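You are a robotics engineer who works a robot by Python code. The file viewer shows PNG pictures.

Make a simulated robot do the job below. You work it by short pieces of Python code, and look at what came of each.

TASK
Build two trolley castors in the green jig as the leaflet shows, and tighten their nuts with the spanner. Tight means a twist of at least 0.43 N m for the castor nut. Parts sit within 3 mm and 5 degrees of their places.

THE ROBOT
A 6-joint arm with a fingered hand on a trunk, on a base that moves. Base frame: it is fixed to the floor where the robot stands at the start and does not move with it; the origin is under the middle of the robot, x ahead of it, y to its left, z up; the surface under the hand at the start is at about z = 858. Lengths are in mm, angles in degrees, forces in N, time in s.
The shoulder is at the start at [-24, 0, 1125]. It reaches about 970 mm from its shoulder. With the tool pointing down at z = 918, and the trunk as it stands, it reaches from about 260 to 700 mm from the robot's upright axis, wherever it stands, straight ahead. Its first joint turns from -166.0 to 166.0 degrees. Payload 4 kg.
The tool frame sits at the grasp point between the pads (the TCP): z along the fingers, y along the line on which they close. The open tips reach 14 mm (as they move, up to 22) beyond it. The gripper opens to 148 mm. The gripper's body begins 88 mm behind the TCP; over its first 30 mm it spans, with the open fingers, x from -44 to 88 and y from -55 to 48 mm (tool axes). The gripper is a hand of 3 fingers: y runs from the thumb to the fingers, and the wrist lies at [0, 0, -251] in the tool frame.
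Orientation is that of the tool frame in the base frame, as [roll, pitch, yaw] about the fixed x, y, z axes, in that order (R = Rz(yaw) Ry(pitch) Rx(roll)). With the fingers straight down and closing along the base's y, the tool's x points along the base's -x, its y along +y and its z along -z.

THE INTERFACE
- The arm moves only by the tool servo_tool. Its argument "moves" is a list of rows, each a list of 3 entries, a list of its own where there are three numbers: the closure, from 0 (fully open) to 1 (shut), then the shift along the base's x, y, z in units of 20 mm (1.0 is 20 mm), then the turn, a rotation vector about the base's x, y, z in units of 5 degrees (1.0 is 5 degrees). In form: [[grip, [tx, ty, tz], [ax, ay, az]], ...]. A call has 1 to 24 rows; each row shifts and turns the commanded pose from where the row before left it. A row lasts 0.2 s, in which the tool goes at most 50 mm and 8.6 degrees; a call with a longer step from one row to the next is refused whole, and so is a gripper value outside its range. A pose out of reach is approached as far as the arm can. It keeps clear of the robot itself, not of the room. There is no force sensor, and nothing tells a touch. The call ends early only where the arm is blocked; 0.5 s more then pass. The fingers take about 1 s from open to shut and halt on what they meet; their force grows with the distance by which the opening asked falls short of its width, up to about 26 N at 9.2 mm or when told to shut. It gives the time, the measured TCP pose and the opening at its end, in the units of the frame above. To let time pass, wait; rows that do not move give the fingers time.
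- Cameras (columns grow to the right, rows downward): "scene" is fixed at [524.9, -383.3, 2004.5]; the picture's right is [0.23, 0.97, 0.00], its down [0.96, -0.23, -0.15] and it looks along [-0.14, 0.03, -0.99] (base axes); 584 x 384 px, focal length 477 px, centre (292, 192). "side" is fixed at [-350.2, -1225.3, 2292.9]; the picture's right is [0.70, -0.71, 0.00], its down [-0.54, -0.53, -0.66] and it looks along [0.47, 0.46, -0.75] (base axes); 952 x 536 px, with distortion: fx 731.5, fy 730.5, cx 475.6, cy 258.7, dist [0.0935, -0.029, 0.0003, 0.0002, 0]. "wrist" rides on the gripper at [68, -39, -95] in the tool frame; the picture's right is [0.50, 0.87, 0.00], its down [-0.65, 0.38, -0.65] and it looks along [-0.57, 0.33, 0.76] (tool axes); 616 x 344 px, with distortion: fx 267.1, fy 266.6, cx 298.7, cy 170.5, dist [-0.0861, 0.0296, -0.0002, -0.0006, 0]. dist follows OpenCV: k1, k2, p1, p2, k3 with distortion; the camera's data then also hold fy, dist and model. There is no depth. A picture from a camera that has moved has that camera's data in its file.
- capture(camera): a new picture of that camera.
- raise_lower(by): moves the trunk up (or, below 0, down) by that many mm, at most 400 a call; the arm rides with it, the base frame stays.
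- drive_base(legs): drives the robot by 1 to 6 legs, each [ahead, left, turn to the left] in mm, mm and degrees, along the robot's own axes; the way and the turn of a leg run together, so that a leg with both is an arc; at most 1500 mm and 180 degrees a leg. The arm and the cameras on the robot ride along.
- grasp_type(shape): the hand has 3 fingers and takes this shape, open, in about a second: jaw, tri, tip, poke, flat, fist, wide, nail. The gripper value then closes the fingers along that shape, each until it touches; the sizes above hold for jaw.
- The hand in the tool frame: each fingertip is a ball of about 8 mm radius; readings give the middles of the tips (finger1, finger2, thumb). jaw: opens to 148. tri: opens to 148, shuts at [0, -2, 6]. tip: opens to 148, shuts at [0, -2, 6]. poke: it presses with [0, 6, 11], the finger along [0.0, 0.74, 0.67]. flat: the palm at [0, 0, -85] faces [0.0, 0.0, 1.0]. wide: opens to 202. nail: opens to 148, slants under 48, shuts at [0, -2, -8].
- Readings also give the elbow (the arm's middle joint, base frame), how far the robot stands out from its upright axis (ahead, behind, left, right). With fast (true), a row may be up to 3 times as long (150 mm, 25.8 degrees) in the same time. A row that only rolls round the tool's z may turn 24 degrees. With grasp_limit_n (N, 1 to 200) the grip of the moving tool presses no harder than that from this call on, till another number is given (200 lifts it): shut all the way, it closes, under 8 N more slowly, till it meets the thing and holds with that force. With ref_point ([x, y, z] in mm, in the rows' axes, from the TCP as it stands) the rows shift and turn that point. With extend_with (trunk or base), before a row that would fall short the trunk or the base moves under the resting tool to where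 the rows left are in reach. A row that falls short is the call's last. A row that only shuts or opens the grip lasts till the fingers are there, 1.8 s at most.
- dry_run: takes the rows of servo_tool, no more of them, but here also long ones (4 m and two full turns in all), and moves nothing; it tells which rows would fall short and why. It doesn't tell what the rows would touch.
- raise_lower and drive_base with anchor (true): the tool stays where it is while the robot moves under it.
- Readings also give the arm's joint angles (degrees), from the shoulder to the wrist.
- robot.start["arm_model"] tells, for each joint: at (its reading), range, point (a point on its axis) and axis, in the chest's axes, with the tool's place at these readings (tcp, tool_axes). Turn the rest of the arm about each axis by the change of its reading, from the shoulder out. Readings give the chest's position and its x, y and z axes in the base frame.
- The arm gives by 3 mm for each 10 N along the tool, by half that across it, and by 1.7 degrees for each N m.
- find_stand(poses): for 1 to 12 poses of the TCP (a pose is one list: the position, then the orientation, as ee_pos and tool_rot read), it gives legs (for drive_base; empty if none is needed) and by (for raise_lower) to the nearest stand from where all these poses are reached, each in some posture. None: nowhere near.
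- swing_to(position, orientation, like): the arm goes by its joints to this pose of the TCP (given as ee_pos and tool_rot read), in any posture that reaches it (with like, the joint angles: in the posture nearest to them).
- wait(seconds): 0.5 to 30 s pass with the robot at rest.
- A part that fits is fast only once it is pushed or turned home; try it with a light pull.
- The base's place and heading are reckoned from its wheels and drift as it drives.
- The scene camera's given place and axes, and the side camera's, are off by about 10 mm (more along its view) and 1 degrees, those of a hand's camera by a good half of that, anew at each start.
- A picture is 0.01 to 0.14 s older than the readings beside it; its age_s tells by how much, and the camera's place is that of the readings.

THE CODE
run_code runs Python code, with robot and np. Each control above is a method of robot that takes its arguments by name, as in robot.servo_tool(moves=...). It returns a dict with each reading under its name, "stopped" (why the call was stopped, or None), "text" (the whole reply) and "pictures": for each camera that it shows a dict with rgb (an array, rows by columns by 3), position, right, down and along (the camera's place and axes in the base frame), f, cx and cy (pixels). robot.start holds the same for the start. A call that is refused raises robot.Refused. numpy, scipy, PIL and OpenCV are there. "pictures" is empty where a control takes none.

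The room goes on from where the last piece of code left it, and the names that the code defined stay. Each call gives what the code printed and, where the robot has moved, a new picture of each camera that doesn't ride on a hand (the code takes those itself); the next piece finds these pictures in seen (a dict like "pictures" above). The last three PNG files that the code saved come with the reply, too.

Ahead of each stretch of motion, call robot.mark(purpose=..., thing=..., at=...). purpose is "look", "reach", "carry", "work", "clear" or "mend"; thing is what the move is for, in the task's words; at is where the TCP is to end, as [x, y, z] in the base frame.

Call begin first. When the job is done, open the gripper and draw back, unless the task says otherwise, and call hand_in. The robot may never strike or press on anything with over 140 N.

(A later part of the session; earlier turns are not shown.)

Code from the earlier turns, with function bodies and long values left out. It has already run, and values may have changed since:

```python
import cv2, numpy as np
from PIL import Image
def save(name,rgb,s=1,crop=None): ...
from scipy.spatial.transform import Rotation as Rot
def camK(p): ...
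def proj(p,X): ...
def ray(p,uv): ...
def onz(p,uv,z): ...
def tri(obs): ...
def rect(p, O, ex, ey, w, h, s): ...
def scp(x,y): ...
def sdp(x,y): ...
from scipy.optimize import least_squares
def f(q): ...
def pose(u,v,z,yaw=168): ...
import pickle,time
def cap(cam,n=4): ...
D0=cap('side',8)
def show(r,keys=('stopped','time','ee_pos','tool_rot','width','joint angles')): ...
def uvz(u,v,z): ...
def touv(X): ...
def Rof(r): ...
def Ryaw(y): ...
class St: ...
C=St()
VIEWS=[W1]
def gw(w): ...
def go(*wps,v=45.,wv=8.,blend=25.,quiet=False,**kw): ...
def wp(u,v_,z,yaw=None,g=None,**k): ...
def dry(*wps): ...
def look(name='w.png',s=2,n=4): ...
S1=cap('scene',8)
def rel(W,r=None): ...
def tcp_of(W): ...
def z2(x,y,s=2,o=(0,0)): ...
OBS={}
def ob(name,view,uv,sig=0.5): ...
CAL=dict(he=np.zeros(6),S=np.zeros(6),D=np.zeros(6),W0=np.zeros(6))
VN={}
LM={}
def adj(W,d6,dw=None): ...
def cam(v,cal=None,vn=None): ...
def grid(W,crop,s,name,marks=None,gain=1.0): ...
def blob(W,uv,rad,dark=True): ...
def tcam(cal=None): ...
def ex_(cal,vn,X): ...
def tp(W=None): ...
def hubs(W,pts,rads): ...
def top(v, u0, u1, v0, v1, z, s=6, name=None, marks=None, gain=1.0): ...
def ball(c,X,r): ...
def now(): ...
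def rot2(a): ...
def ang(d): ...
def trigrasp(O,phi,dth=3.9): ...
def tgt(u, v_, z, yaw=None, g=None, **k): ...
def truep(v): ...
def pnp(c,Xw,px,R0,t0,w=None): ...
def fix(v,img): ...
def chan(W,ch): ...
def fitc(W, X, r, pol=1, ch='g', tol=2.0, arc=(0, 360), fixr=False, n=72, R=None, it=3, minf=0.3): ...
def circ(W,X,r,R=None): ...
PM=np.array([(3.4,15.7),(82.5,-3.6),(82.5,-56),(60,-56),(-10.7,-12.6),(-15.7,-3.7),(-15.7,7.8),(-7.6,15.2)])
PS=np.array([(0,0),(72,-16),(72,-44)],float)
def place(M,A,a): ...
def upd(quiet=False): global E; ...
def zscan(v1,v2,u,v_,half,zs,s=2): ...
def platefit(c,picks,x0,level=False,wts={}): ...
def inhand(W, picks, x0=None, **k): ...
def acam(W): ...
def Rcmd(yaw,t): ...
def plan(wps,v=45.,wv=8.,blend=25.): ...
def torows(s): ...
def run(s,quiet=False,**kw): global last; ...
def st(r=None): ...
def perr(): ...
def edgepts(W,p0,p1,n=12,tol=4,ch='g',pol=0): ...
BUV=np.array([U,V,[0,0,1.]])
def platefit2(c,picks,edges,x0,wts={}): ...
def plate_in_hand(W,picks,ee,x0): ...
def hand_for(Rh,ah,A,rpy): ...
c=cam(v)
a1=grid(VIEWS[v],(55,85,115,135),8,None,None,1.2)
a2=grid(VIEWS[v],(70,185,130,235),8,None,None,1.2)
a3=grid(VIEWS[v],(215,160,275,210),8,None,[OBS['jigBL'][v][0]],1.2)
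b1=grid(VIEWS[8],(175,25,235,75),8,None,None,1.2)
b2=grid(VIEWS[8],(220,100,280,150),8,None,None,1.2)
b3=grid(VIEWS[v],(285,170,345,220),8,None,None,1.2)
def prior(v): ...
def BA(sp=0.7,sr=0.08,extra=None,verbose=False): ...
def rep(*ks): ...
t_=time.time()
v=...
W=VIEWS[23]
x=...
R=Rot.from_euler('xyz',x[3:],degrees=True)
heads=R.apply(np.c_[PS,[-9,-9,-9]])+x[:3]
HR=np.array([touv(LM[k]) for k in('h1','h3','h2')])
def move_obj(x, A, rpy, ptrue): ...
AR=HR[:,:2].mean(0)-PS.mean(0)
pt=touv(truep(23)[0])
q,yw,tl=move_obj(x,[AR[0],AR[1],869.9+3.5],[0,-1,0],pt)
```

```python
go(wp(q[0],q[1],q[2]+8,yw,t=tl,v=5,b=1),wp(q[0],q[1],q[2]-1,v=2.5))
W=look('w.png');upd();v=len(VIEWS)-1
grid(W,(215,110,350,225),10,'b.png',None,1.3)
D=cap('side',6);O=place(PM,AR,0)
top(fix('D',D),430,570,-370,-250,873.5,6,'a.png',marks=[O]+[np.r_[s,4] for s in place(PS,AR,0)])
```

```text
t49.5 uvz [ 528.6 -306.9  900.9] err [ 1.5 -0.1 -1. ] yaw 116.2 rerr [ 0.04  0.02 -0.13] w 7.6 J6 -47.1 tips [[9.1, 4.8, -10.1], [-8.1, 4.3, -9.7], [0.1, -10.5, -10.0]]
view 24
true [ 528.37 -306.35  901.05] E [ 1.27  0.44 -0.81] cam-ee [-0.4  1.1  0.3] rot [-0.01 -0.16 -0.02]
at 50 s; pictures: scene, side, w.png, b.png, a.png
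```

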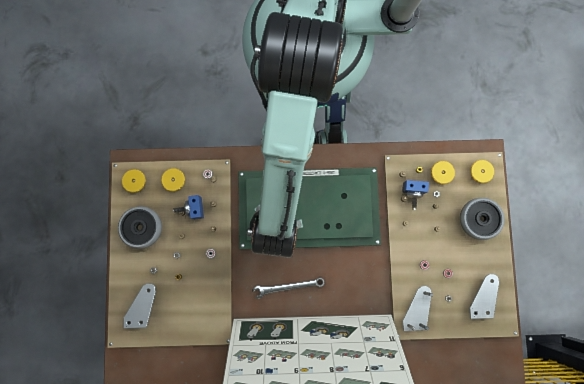

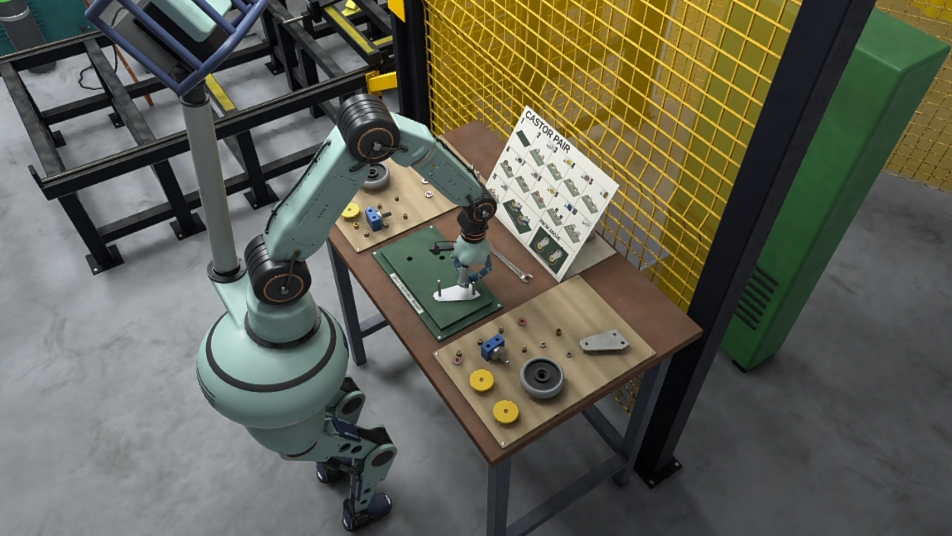

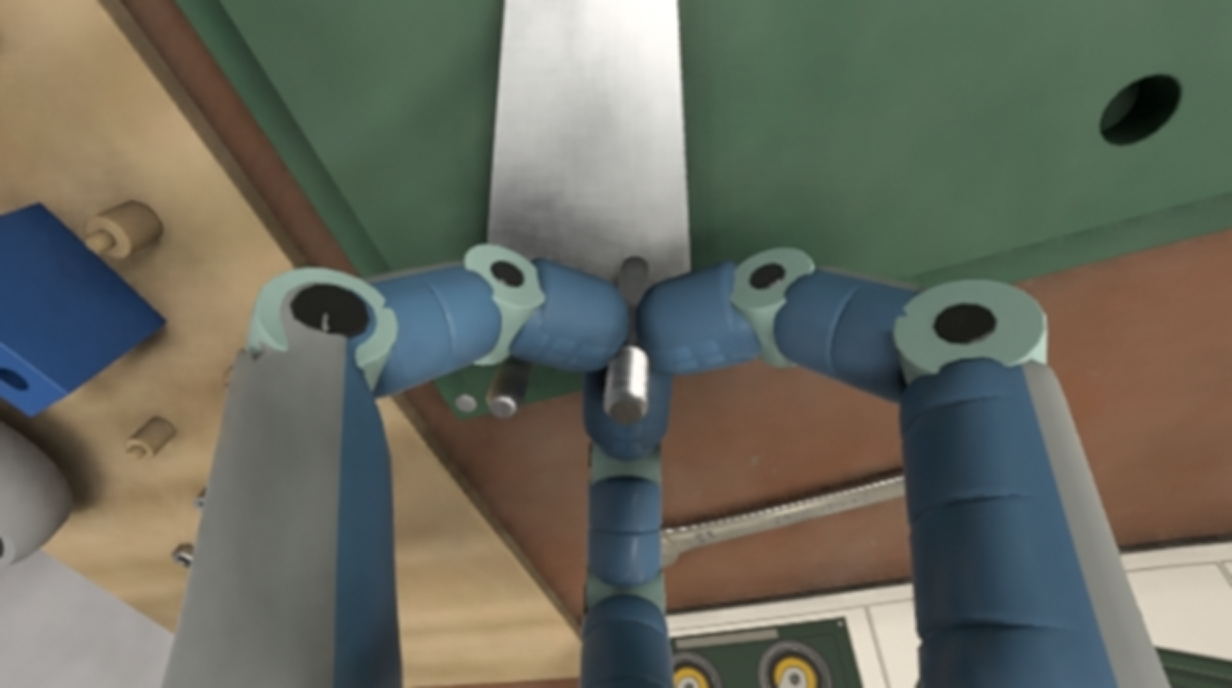

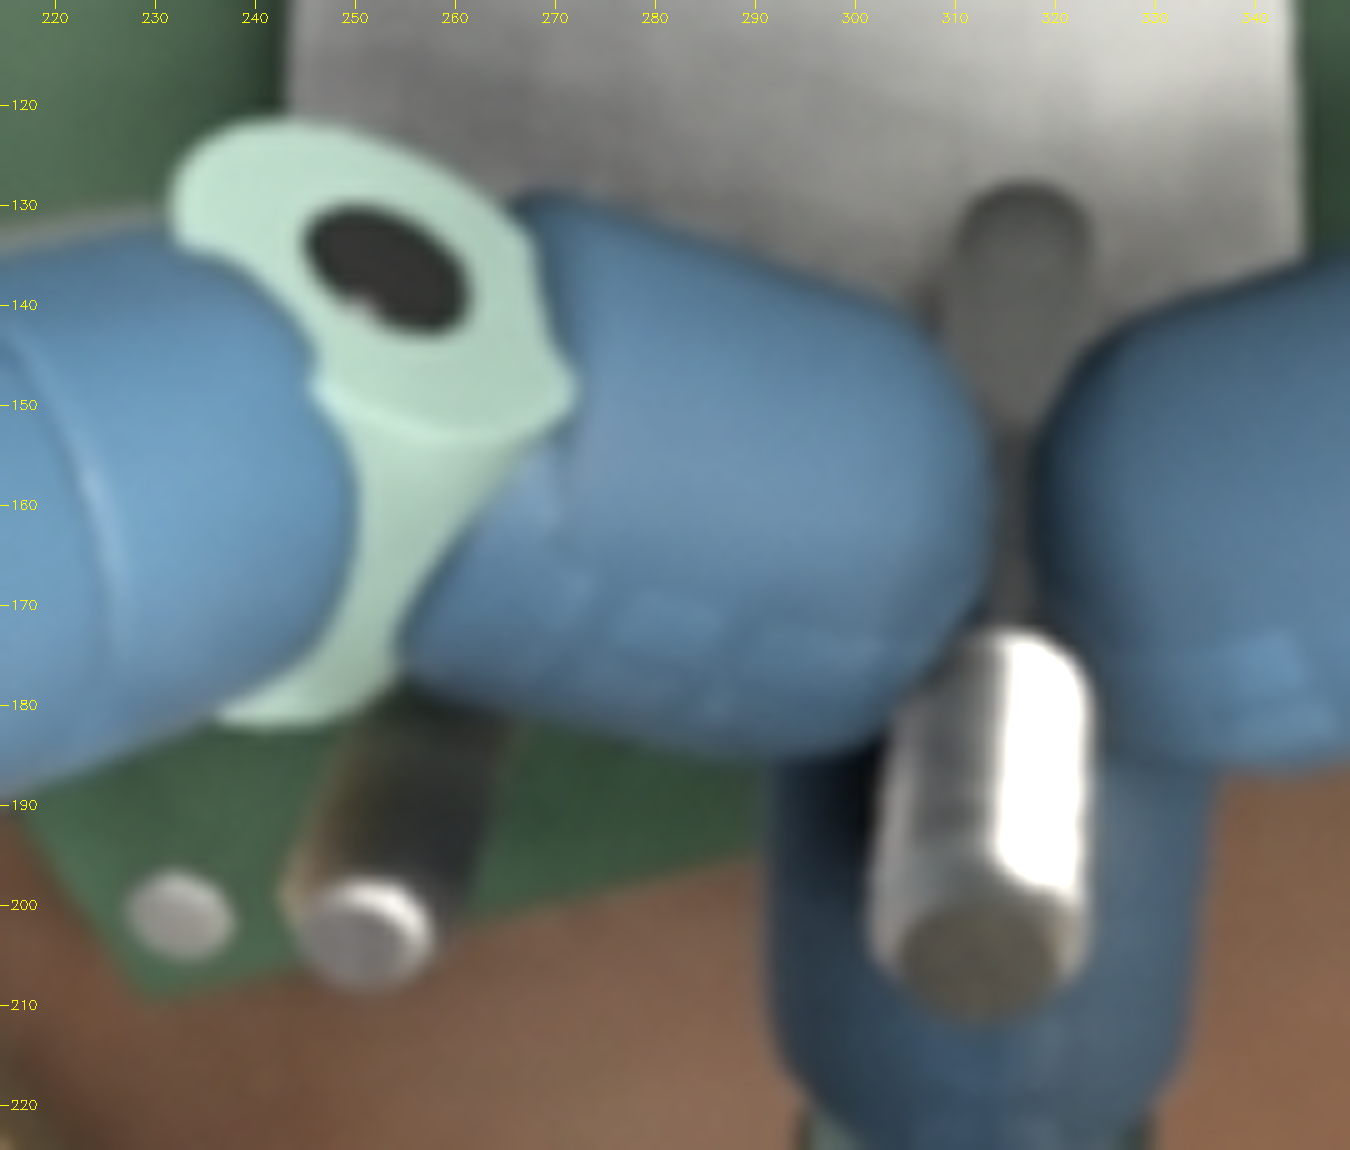

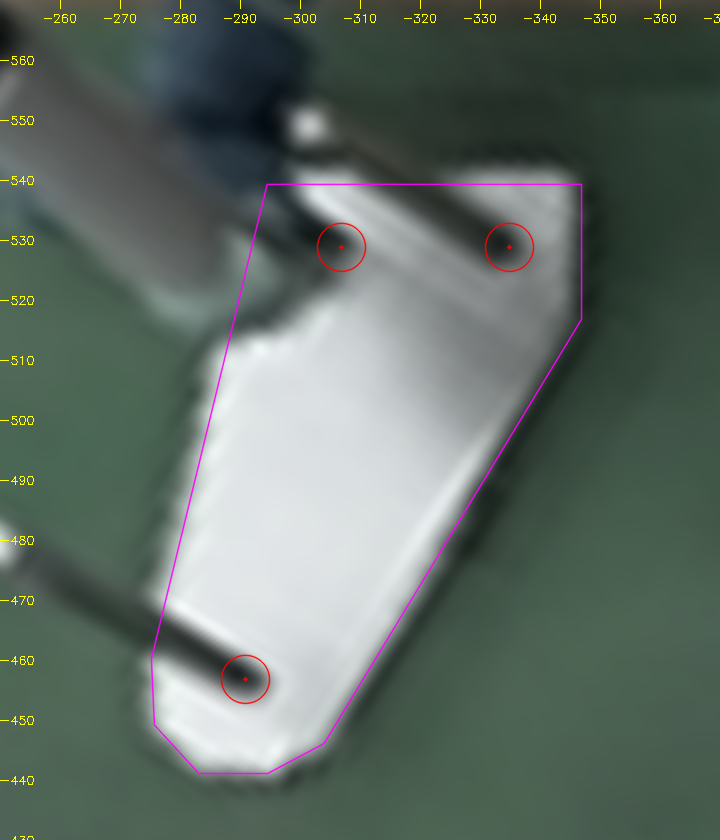

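```python
robot.mark(purpose='clear',thing='fork plate (right)',at=list(uvz(520,-296,955)))
cu=touv(C.p)
go(dict(g=gw(26)),quiet=True)
go(wp(cu[0],cu[1],935,v=15,b=8),wp(512,-296,958,112,t=(0,0),v=20))
W=look('w.png');upd()
Image.fromarray(np.hstack([top(fix('S',S1),660,790,-15,85,866.5,7),top(fix('D',D0),660,790,-15,85,866.5,7)])).save('b.png')
```

```text
t52.0 uvz [ 512.1 -296.4  956.6] err [ 0.1 -0.4 -1.4] yaw 112.0 rerr [-0.08 -0.06 -0.1 ] w 25.8 J6 -47.8 tips [[17.9, 10.0, -7.8], [-17.9, 10.1, -8.3], [0.2, -20.6, -7.8]]
view 25
true [ 512.62 -295.65  956.43] E [ 0.62  0.35 -1.57] cam-ee [ 1.   1.6 -0.3] rot [-0.   -0.05 -0.14]
at 52 s; pictures: scene, side, w.png, b.png
```

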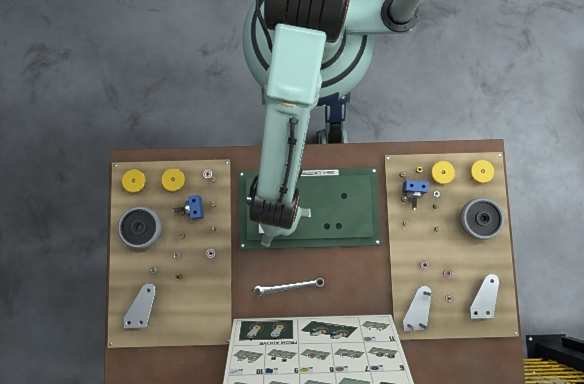

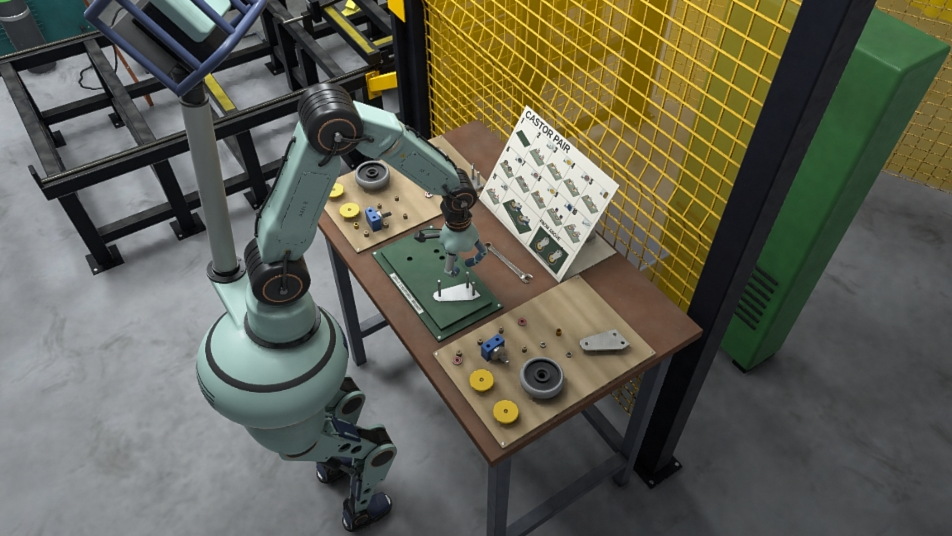

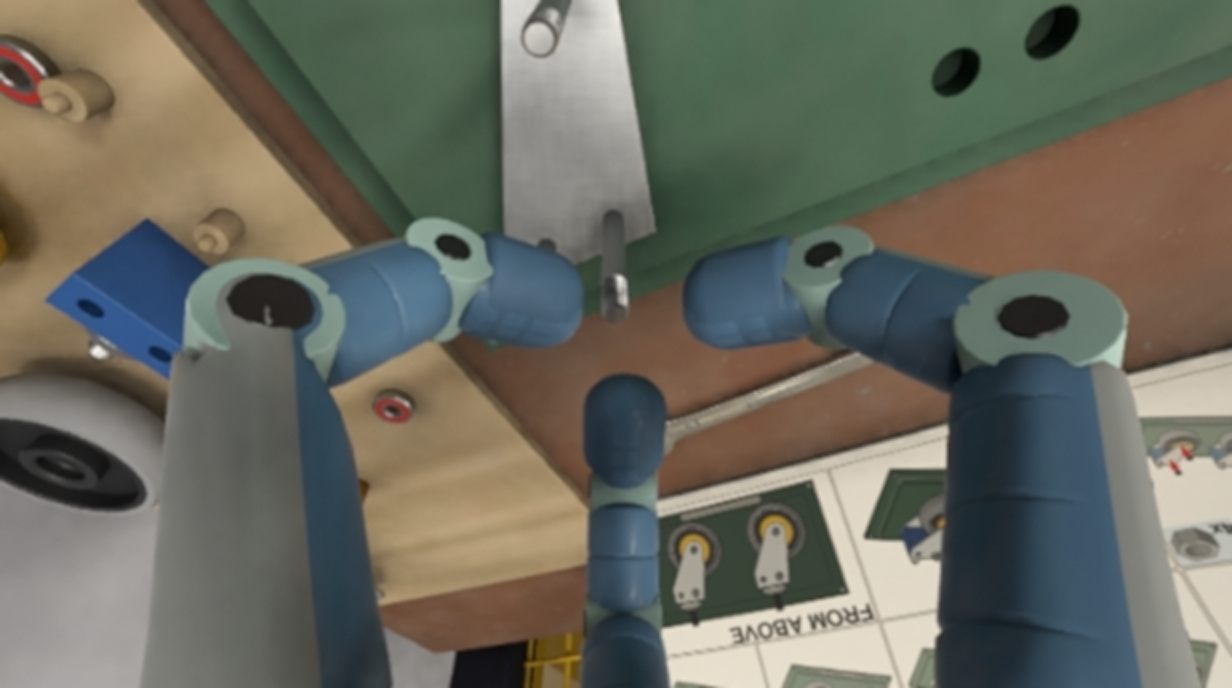

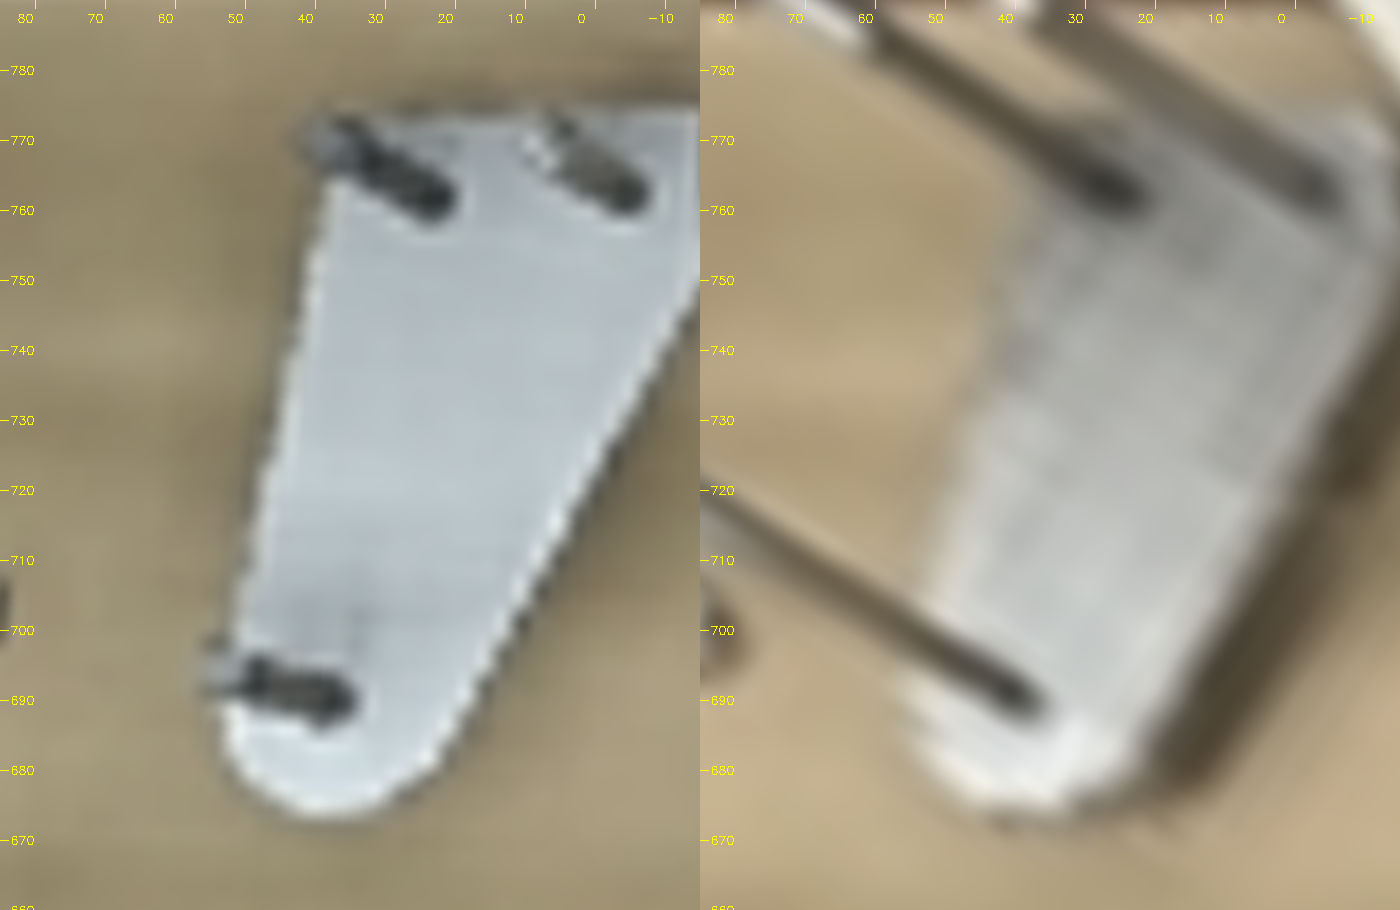

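```python
robot.mark(purpose='reach',thing='fork plate (left)',at=list(uvz(762,23.5,895)))
go(tgt(670,10,962,109,b=70),tgt(762,23.5,955,109,b=14,v=30),tgt(762,23.5,935,v=15))
W=look(None);upd()
grid(W,(200,0,430,260),5,'w.png',[proj(tcam(),np.c_[np.zeros(9),np.zeros(9),np.arange(9)*10.])])
```

```text
t54.7 uvz [762.7  22.5 937.3] err [ 1.3 -0.7  0.7] yaw 109.0 rerr [0.12 0.19 0.1 ] w 25.8 J6 -9.7 tips [[17.9, 10.0, -7.8], [-17.9, 10.1, -8.3], [0.2, -20.6, -7.8]]
view 26
true [762.38  22.51 936.96] E [ 0.99 -0.64  0.4 ] cam-ee [-0.7  0.  -0.7] rot [0.12 0.24 0.07]
at 55 s; pictures: scene, side, w.png
```

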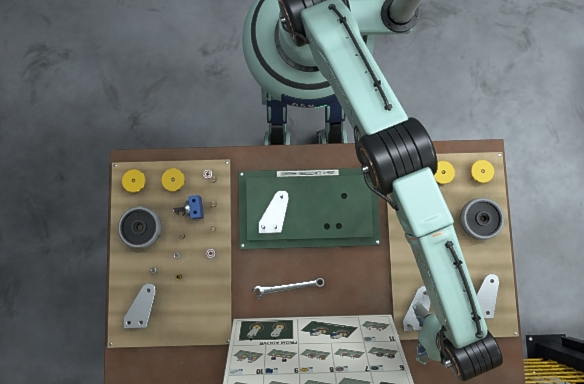

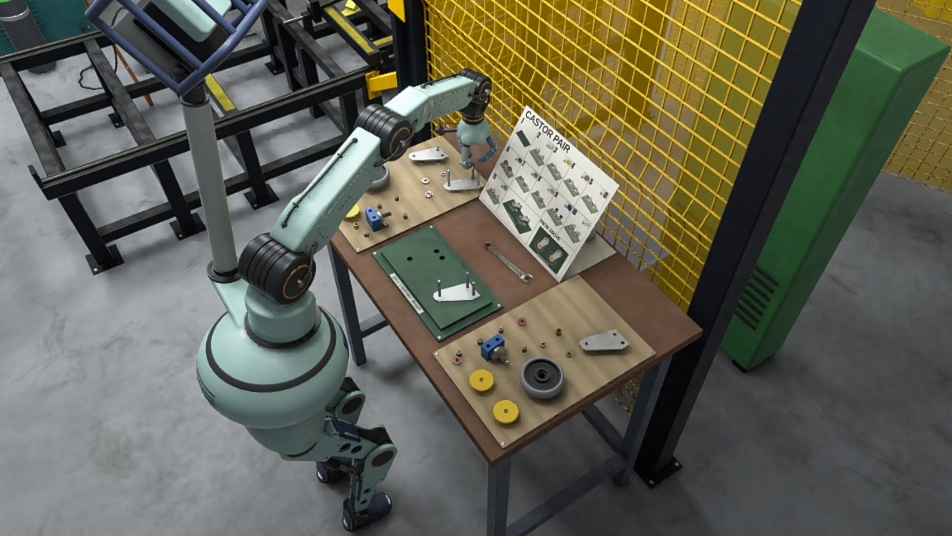

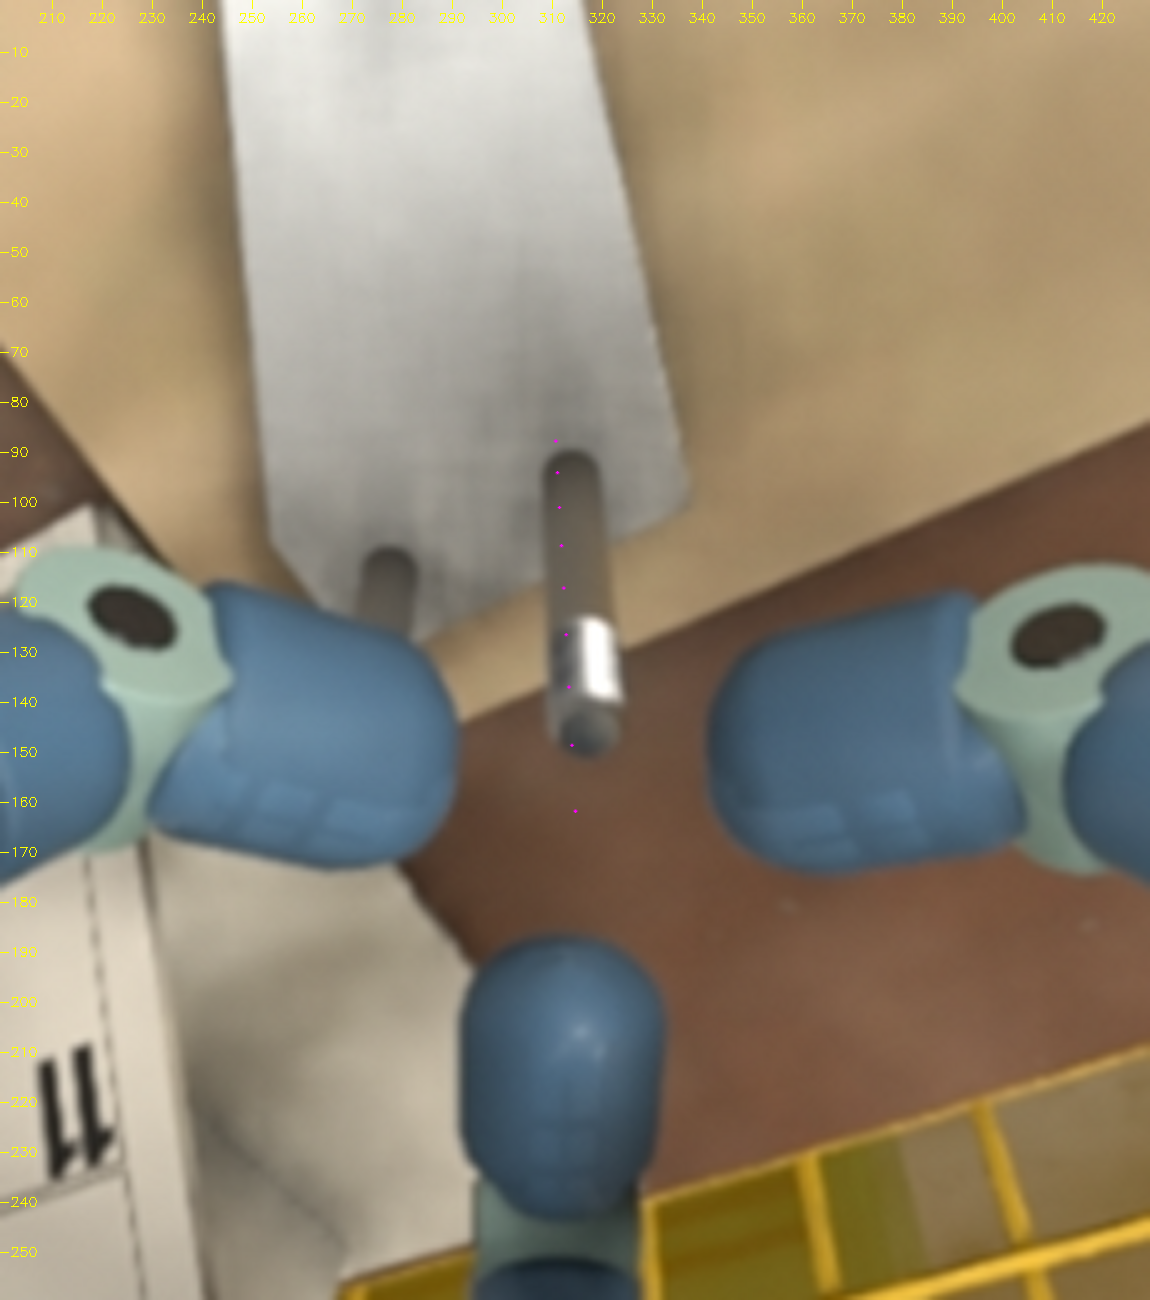

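```python
c,p_,R_=acam(VIEWS[-1])
G=touv((onz(c,(313.6,94.7),866.5)+onz(c,(317,146.3),923.8))/2);print(G)
go(tgt(G[0],G[1],920,b=4,v=12),tgt(G[0],G[1],896,v=12),quiet=True)
go(dict(g=gw(3.0)))
robot.mark(purpose='carry',thing='fork plate (left)',at=list(uvz(529,-157,903)))
cu=touv(C.p);go(wp(cu[0],cu[1],cu[2]+18,v=7));W=look(None)
grid(W,(215,0,395,270),5,'a.png',None,1.1);grid(W,(235,110,350,225),10,'b.png',None,1.3)
```

```text
[763.7076354   23.70105732 895.15      ]
t57.1 uvz [764.2  22.9 893.2] err [ 1.5 -1.4 -2.4] yaw 109.0 rerr [0.09 0.05 0.1 ] w 7.6 J6 -9.6 tips [[7.7, 4.3, -9.0], [-8.5, 4.9, -10.0], [-0.3, -11.1, -10.3]]
t58.2 uvz [764.1  23.7 913.4] err [ 1.4 -0.6 -0.2] yaw 109.0 rerr [0.09 0.05 0.1 ] w 7.0 J6 -9.6 tips [[8.1, 4.3, -9.3], [-8.5, 4.9, -10.0], [-0.2, -10.1, -9.5]]
view 27
at 58 s; pictures: scene, side, a.png, b.png
```

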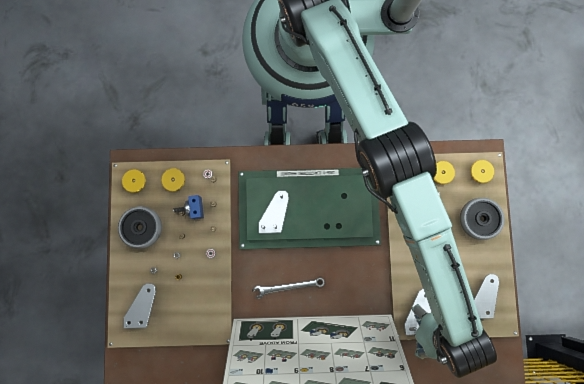

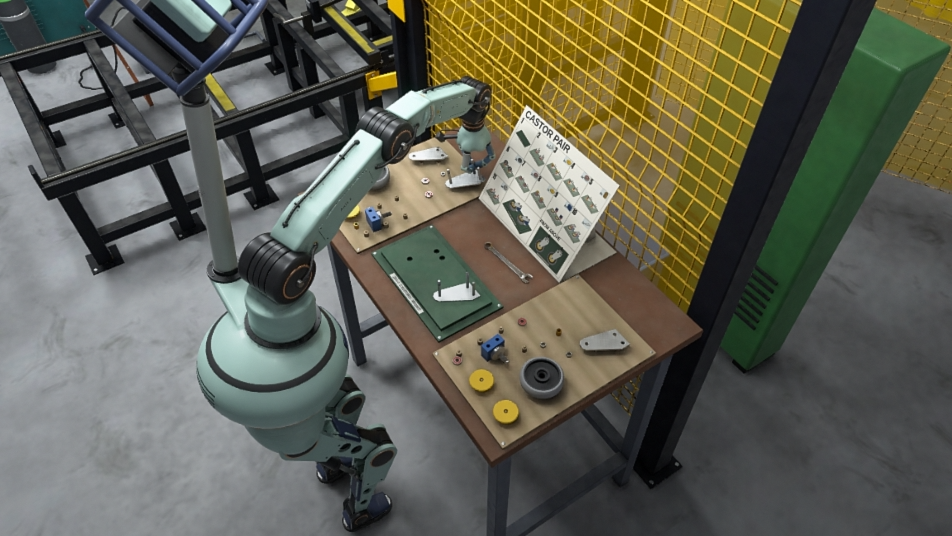

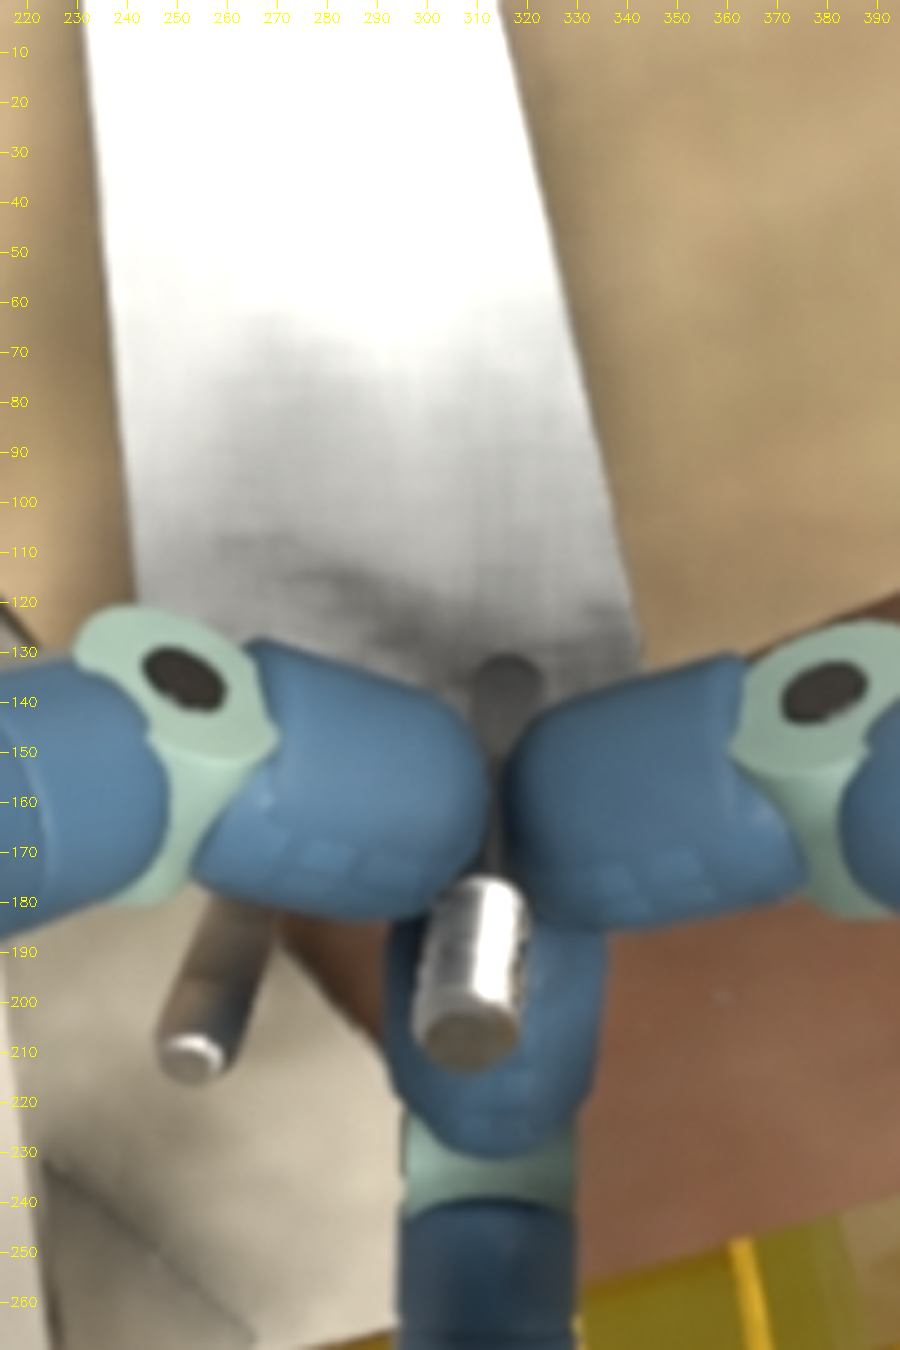

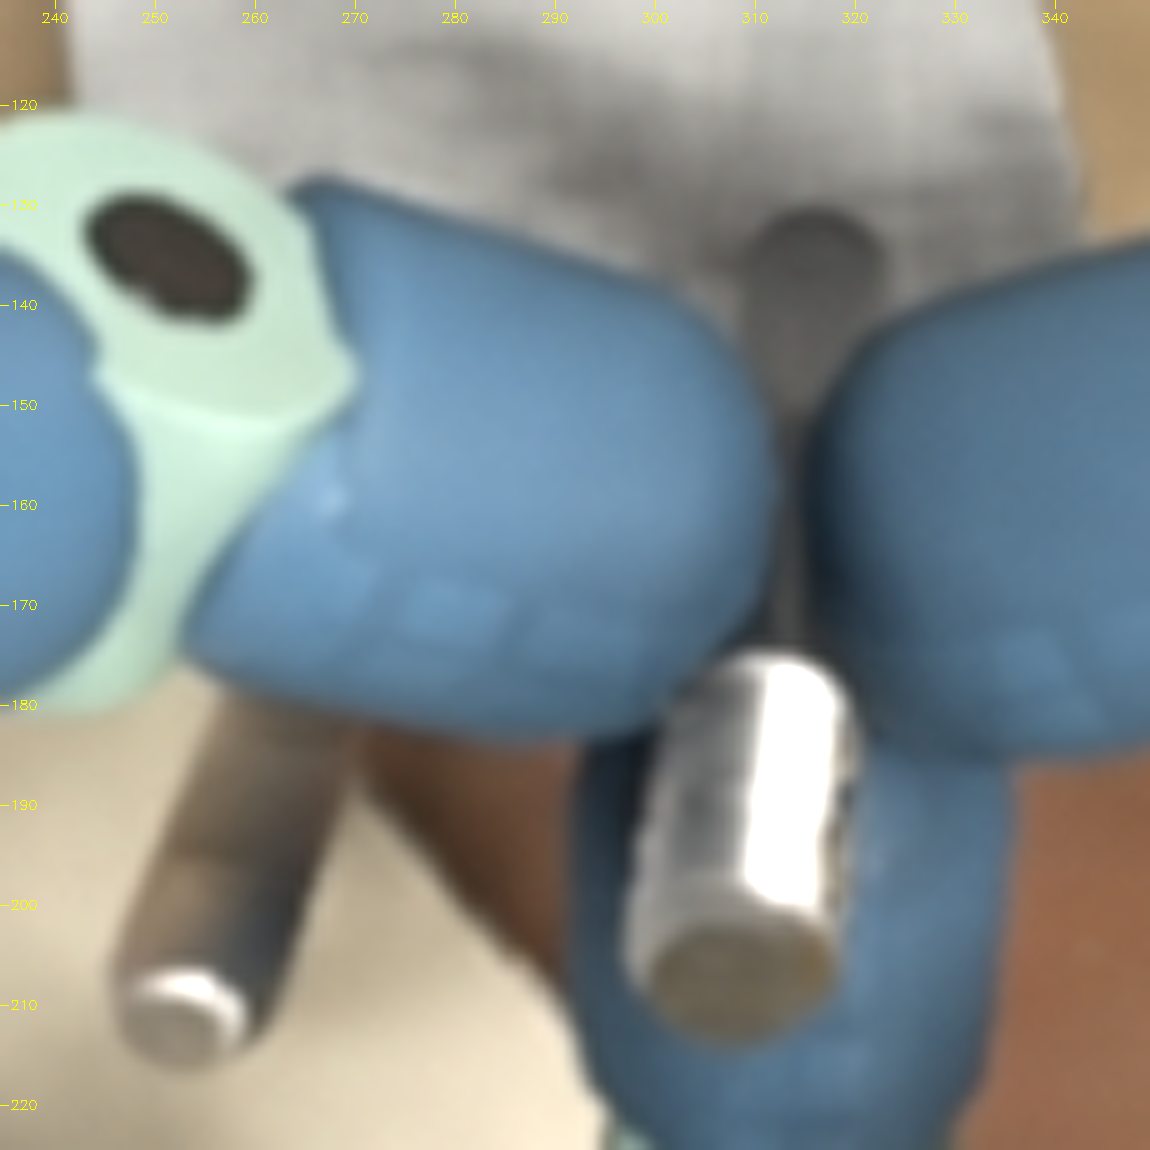

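```python
Rh,ah,x=plate_in_hand(VIEWS[-1],dict(lT=(308.2,208),sT=(252.7,212.8),lB=(316,136.2)),(((315,4),(341,120)),((231.7,4),(241.6,115))),[690,38,876,0,-6,0])
HL=np.array([touv(LM[k]) for k in('h4','h6','h5')]);AL=HL[:,:2].mean(0)-PS.mean(0)
pp,yw,tl=hand_for(Rh,ah,[AL[0],AL[1],869.6+3.5],[0,-0.8,0]);print(pp,yw,tl)
cu=touv(C.p)
go(wp(cu[0]-5,cu[1],938,v=15,b=12),wp(665,10,942,v=30,b=50),wp(pp[0]+6,pp[1]+6,pp[2]+35,yw,t=tl,v=28,b=18),wp(pp[0]-1,pp[1],pp[2]+17,v=12))
W=look('w.png');upd();grid(W,(235,110,350,225),10,'b.png',None,1.3)
```

```text
plate A [696.21  38.96 875.48] rpy [ 1.19 -8.54  1.33] res 0.2 sd [0.24 0.21 0.31 0.24 0.35 0.23]
[ 527.92602283 -156.11667824  901.2354744 ] 107.57192281418138 [-1.16436936  7.7889889 ]
t61.4 uvz [ 527.2 -155.4  918.8] err [0.3 0.7 0.6] yaw 107.6 rerr [ 0.18 -0.09  0.3 ] w 6.9 J6 -20.3 tips [[8.1, 4.3, -9.3], [-7.7, 4.6, -10.0], [-0.2, -10.1, -9.5]]
view 28
true [ 527.3  -155.71  918.31] E [0.37 0.41 0.08] cam-ee [ 0.2 -0.6 -1. ] rot [0.36 0.03 0.2 ]
at 61 s; pictures: scene, side, w.png, b.png
```

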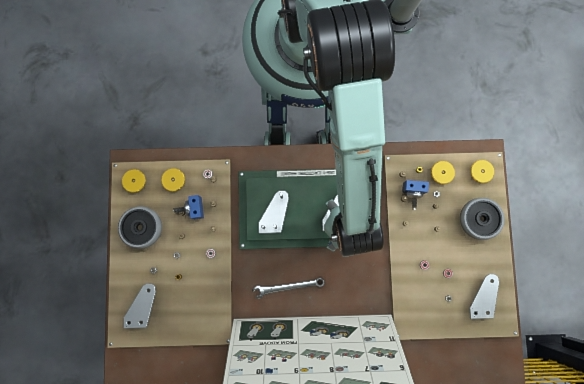

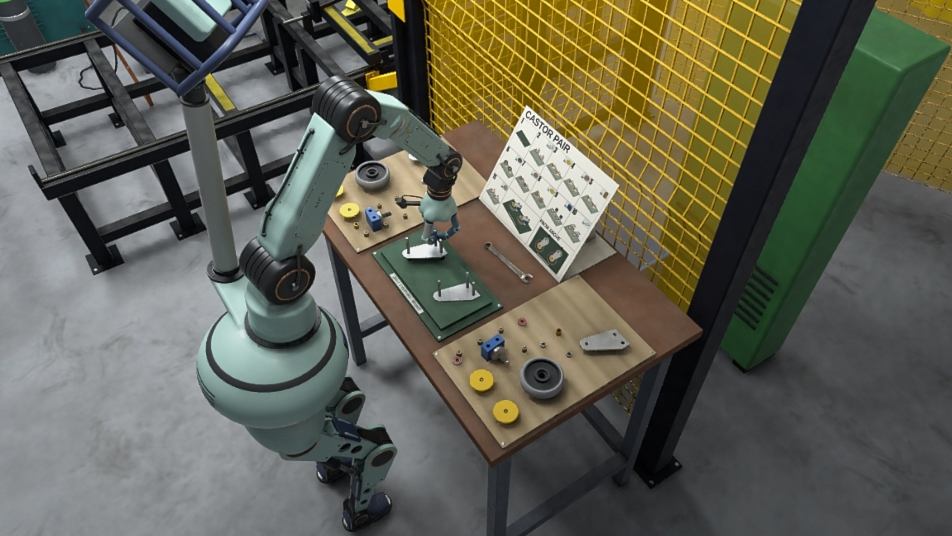

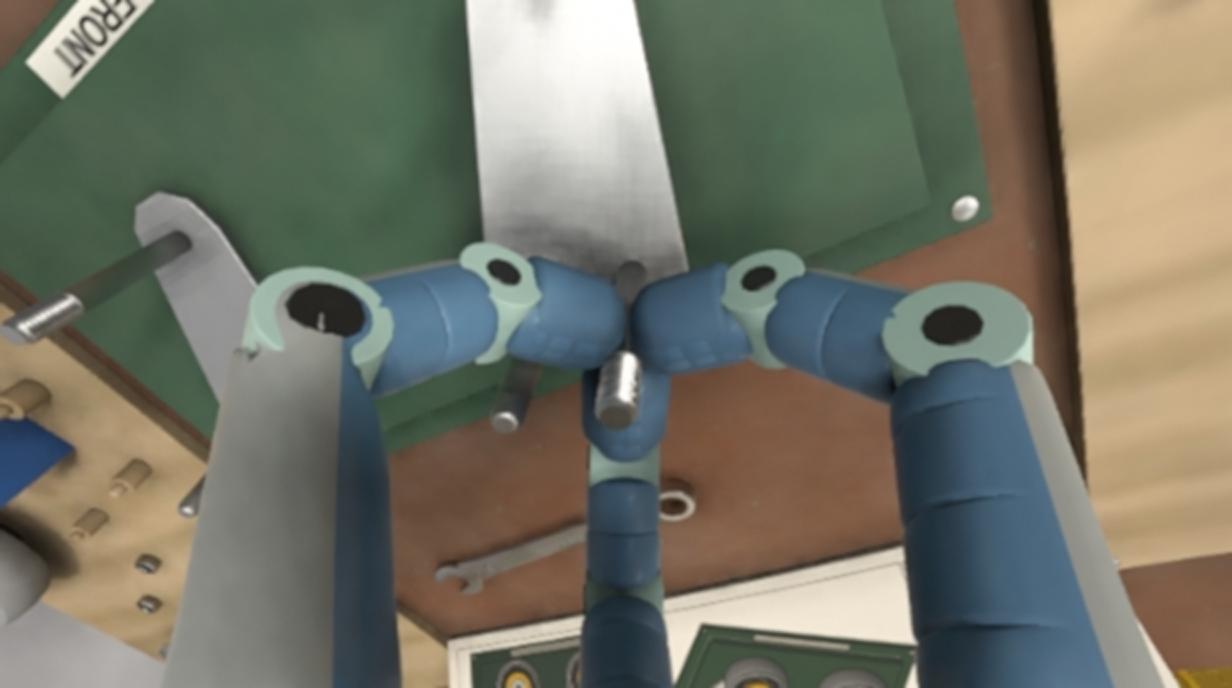

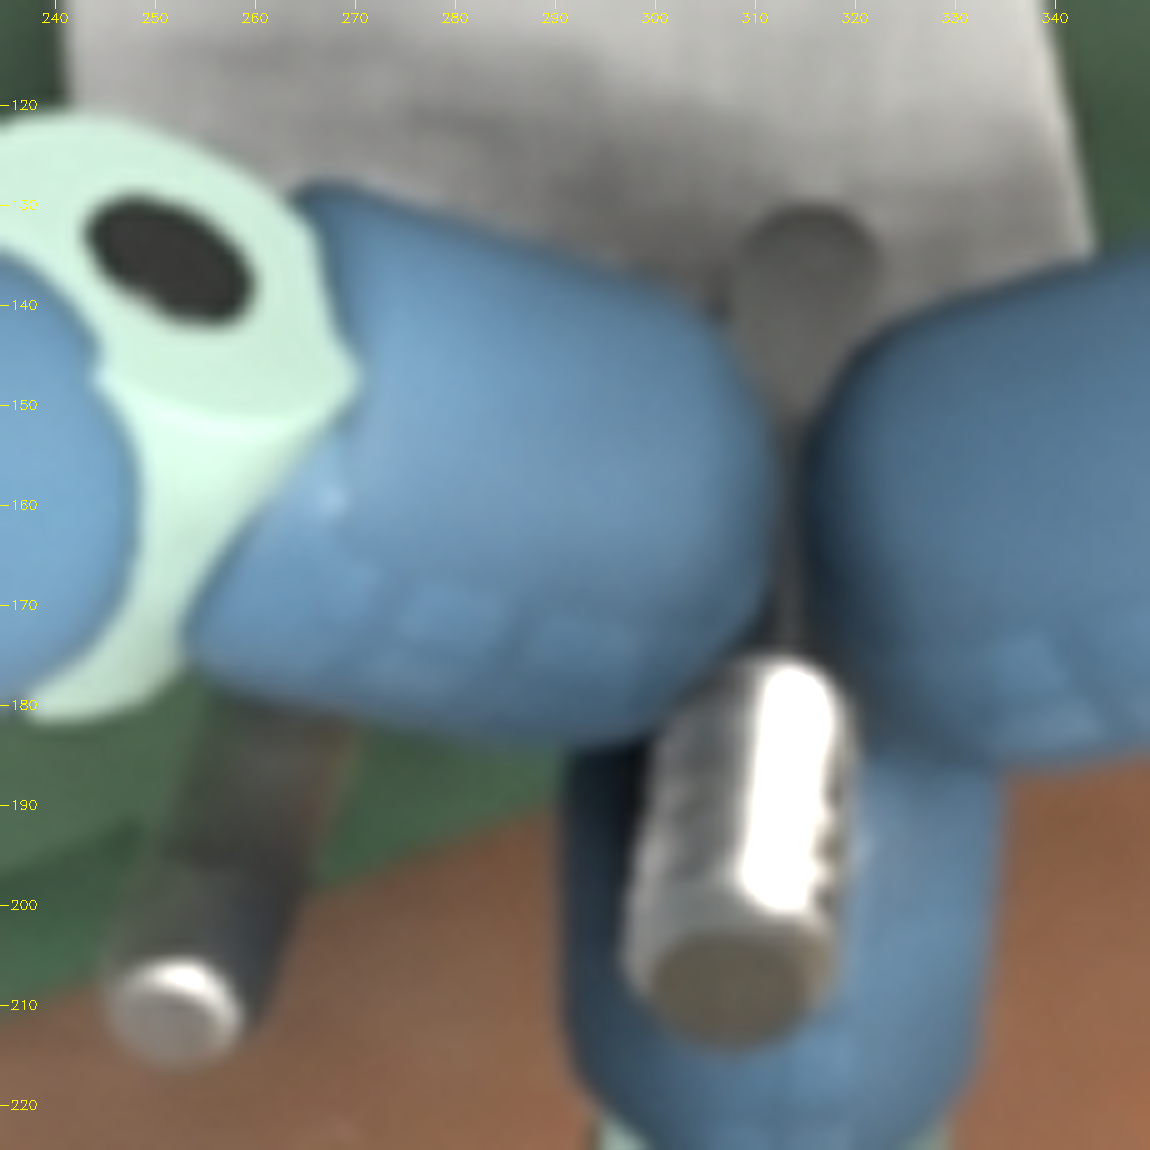

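```python
def addc(k,v,r,pol=1,tol=3,sig=.25,**kw):
    c=cam(v);X,r_,e,n=fitc(c,LM[k],r,pol,tol=tol,**kw);print(k,v,touv(X-LM[k]).round(2),round(r_,2),round(e,2),n);ob(k,v,proj(c,X),sig)
addc('h5',24,7.25);addc('h5',25,7.25);addc('h6',25,7.25);ob('jigBL',24,(232.6,201.1),.4);ob('pg1',24,z2(98,243));ob('pg1',25,z2(208,241))
addc('jigBR',28,3.5,-1,tol=2.5,sig=.4);ob('lfL',28,z2(448,640),.7)
a1=grid(VIEWS[28],(0,110,110,180),8,None,None,1.3);a2=grid(VIEWS[25],(240,0,350,70),8,None,None,1.)
a3=grid(VIEWS[25],(240,95,350,165),8,None,None,1.3);a4=grid(VIEWS[28],(420,70,530,140),8,None,[OBS['jigBR'][28][0]],1.)
Image.fromarray(np.vstack([np.hstack([a1,a2]),np.hstack([a3,a4])])).save('a.png')
```

```text
h5 24 [-0.54  0.61  0.  ] 7.44 0.04 72
h5 25 [-0.34  0.58  0.  ] 7.33 0.04 72
h6 25 [-0.38  0.7   0.  ] 7.34 0.05 72
jigBR 28 [-0.81 -0.25  0.  ] 3.84 0.05 72
at 61 s; pictures: a.png
```

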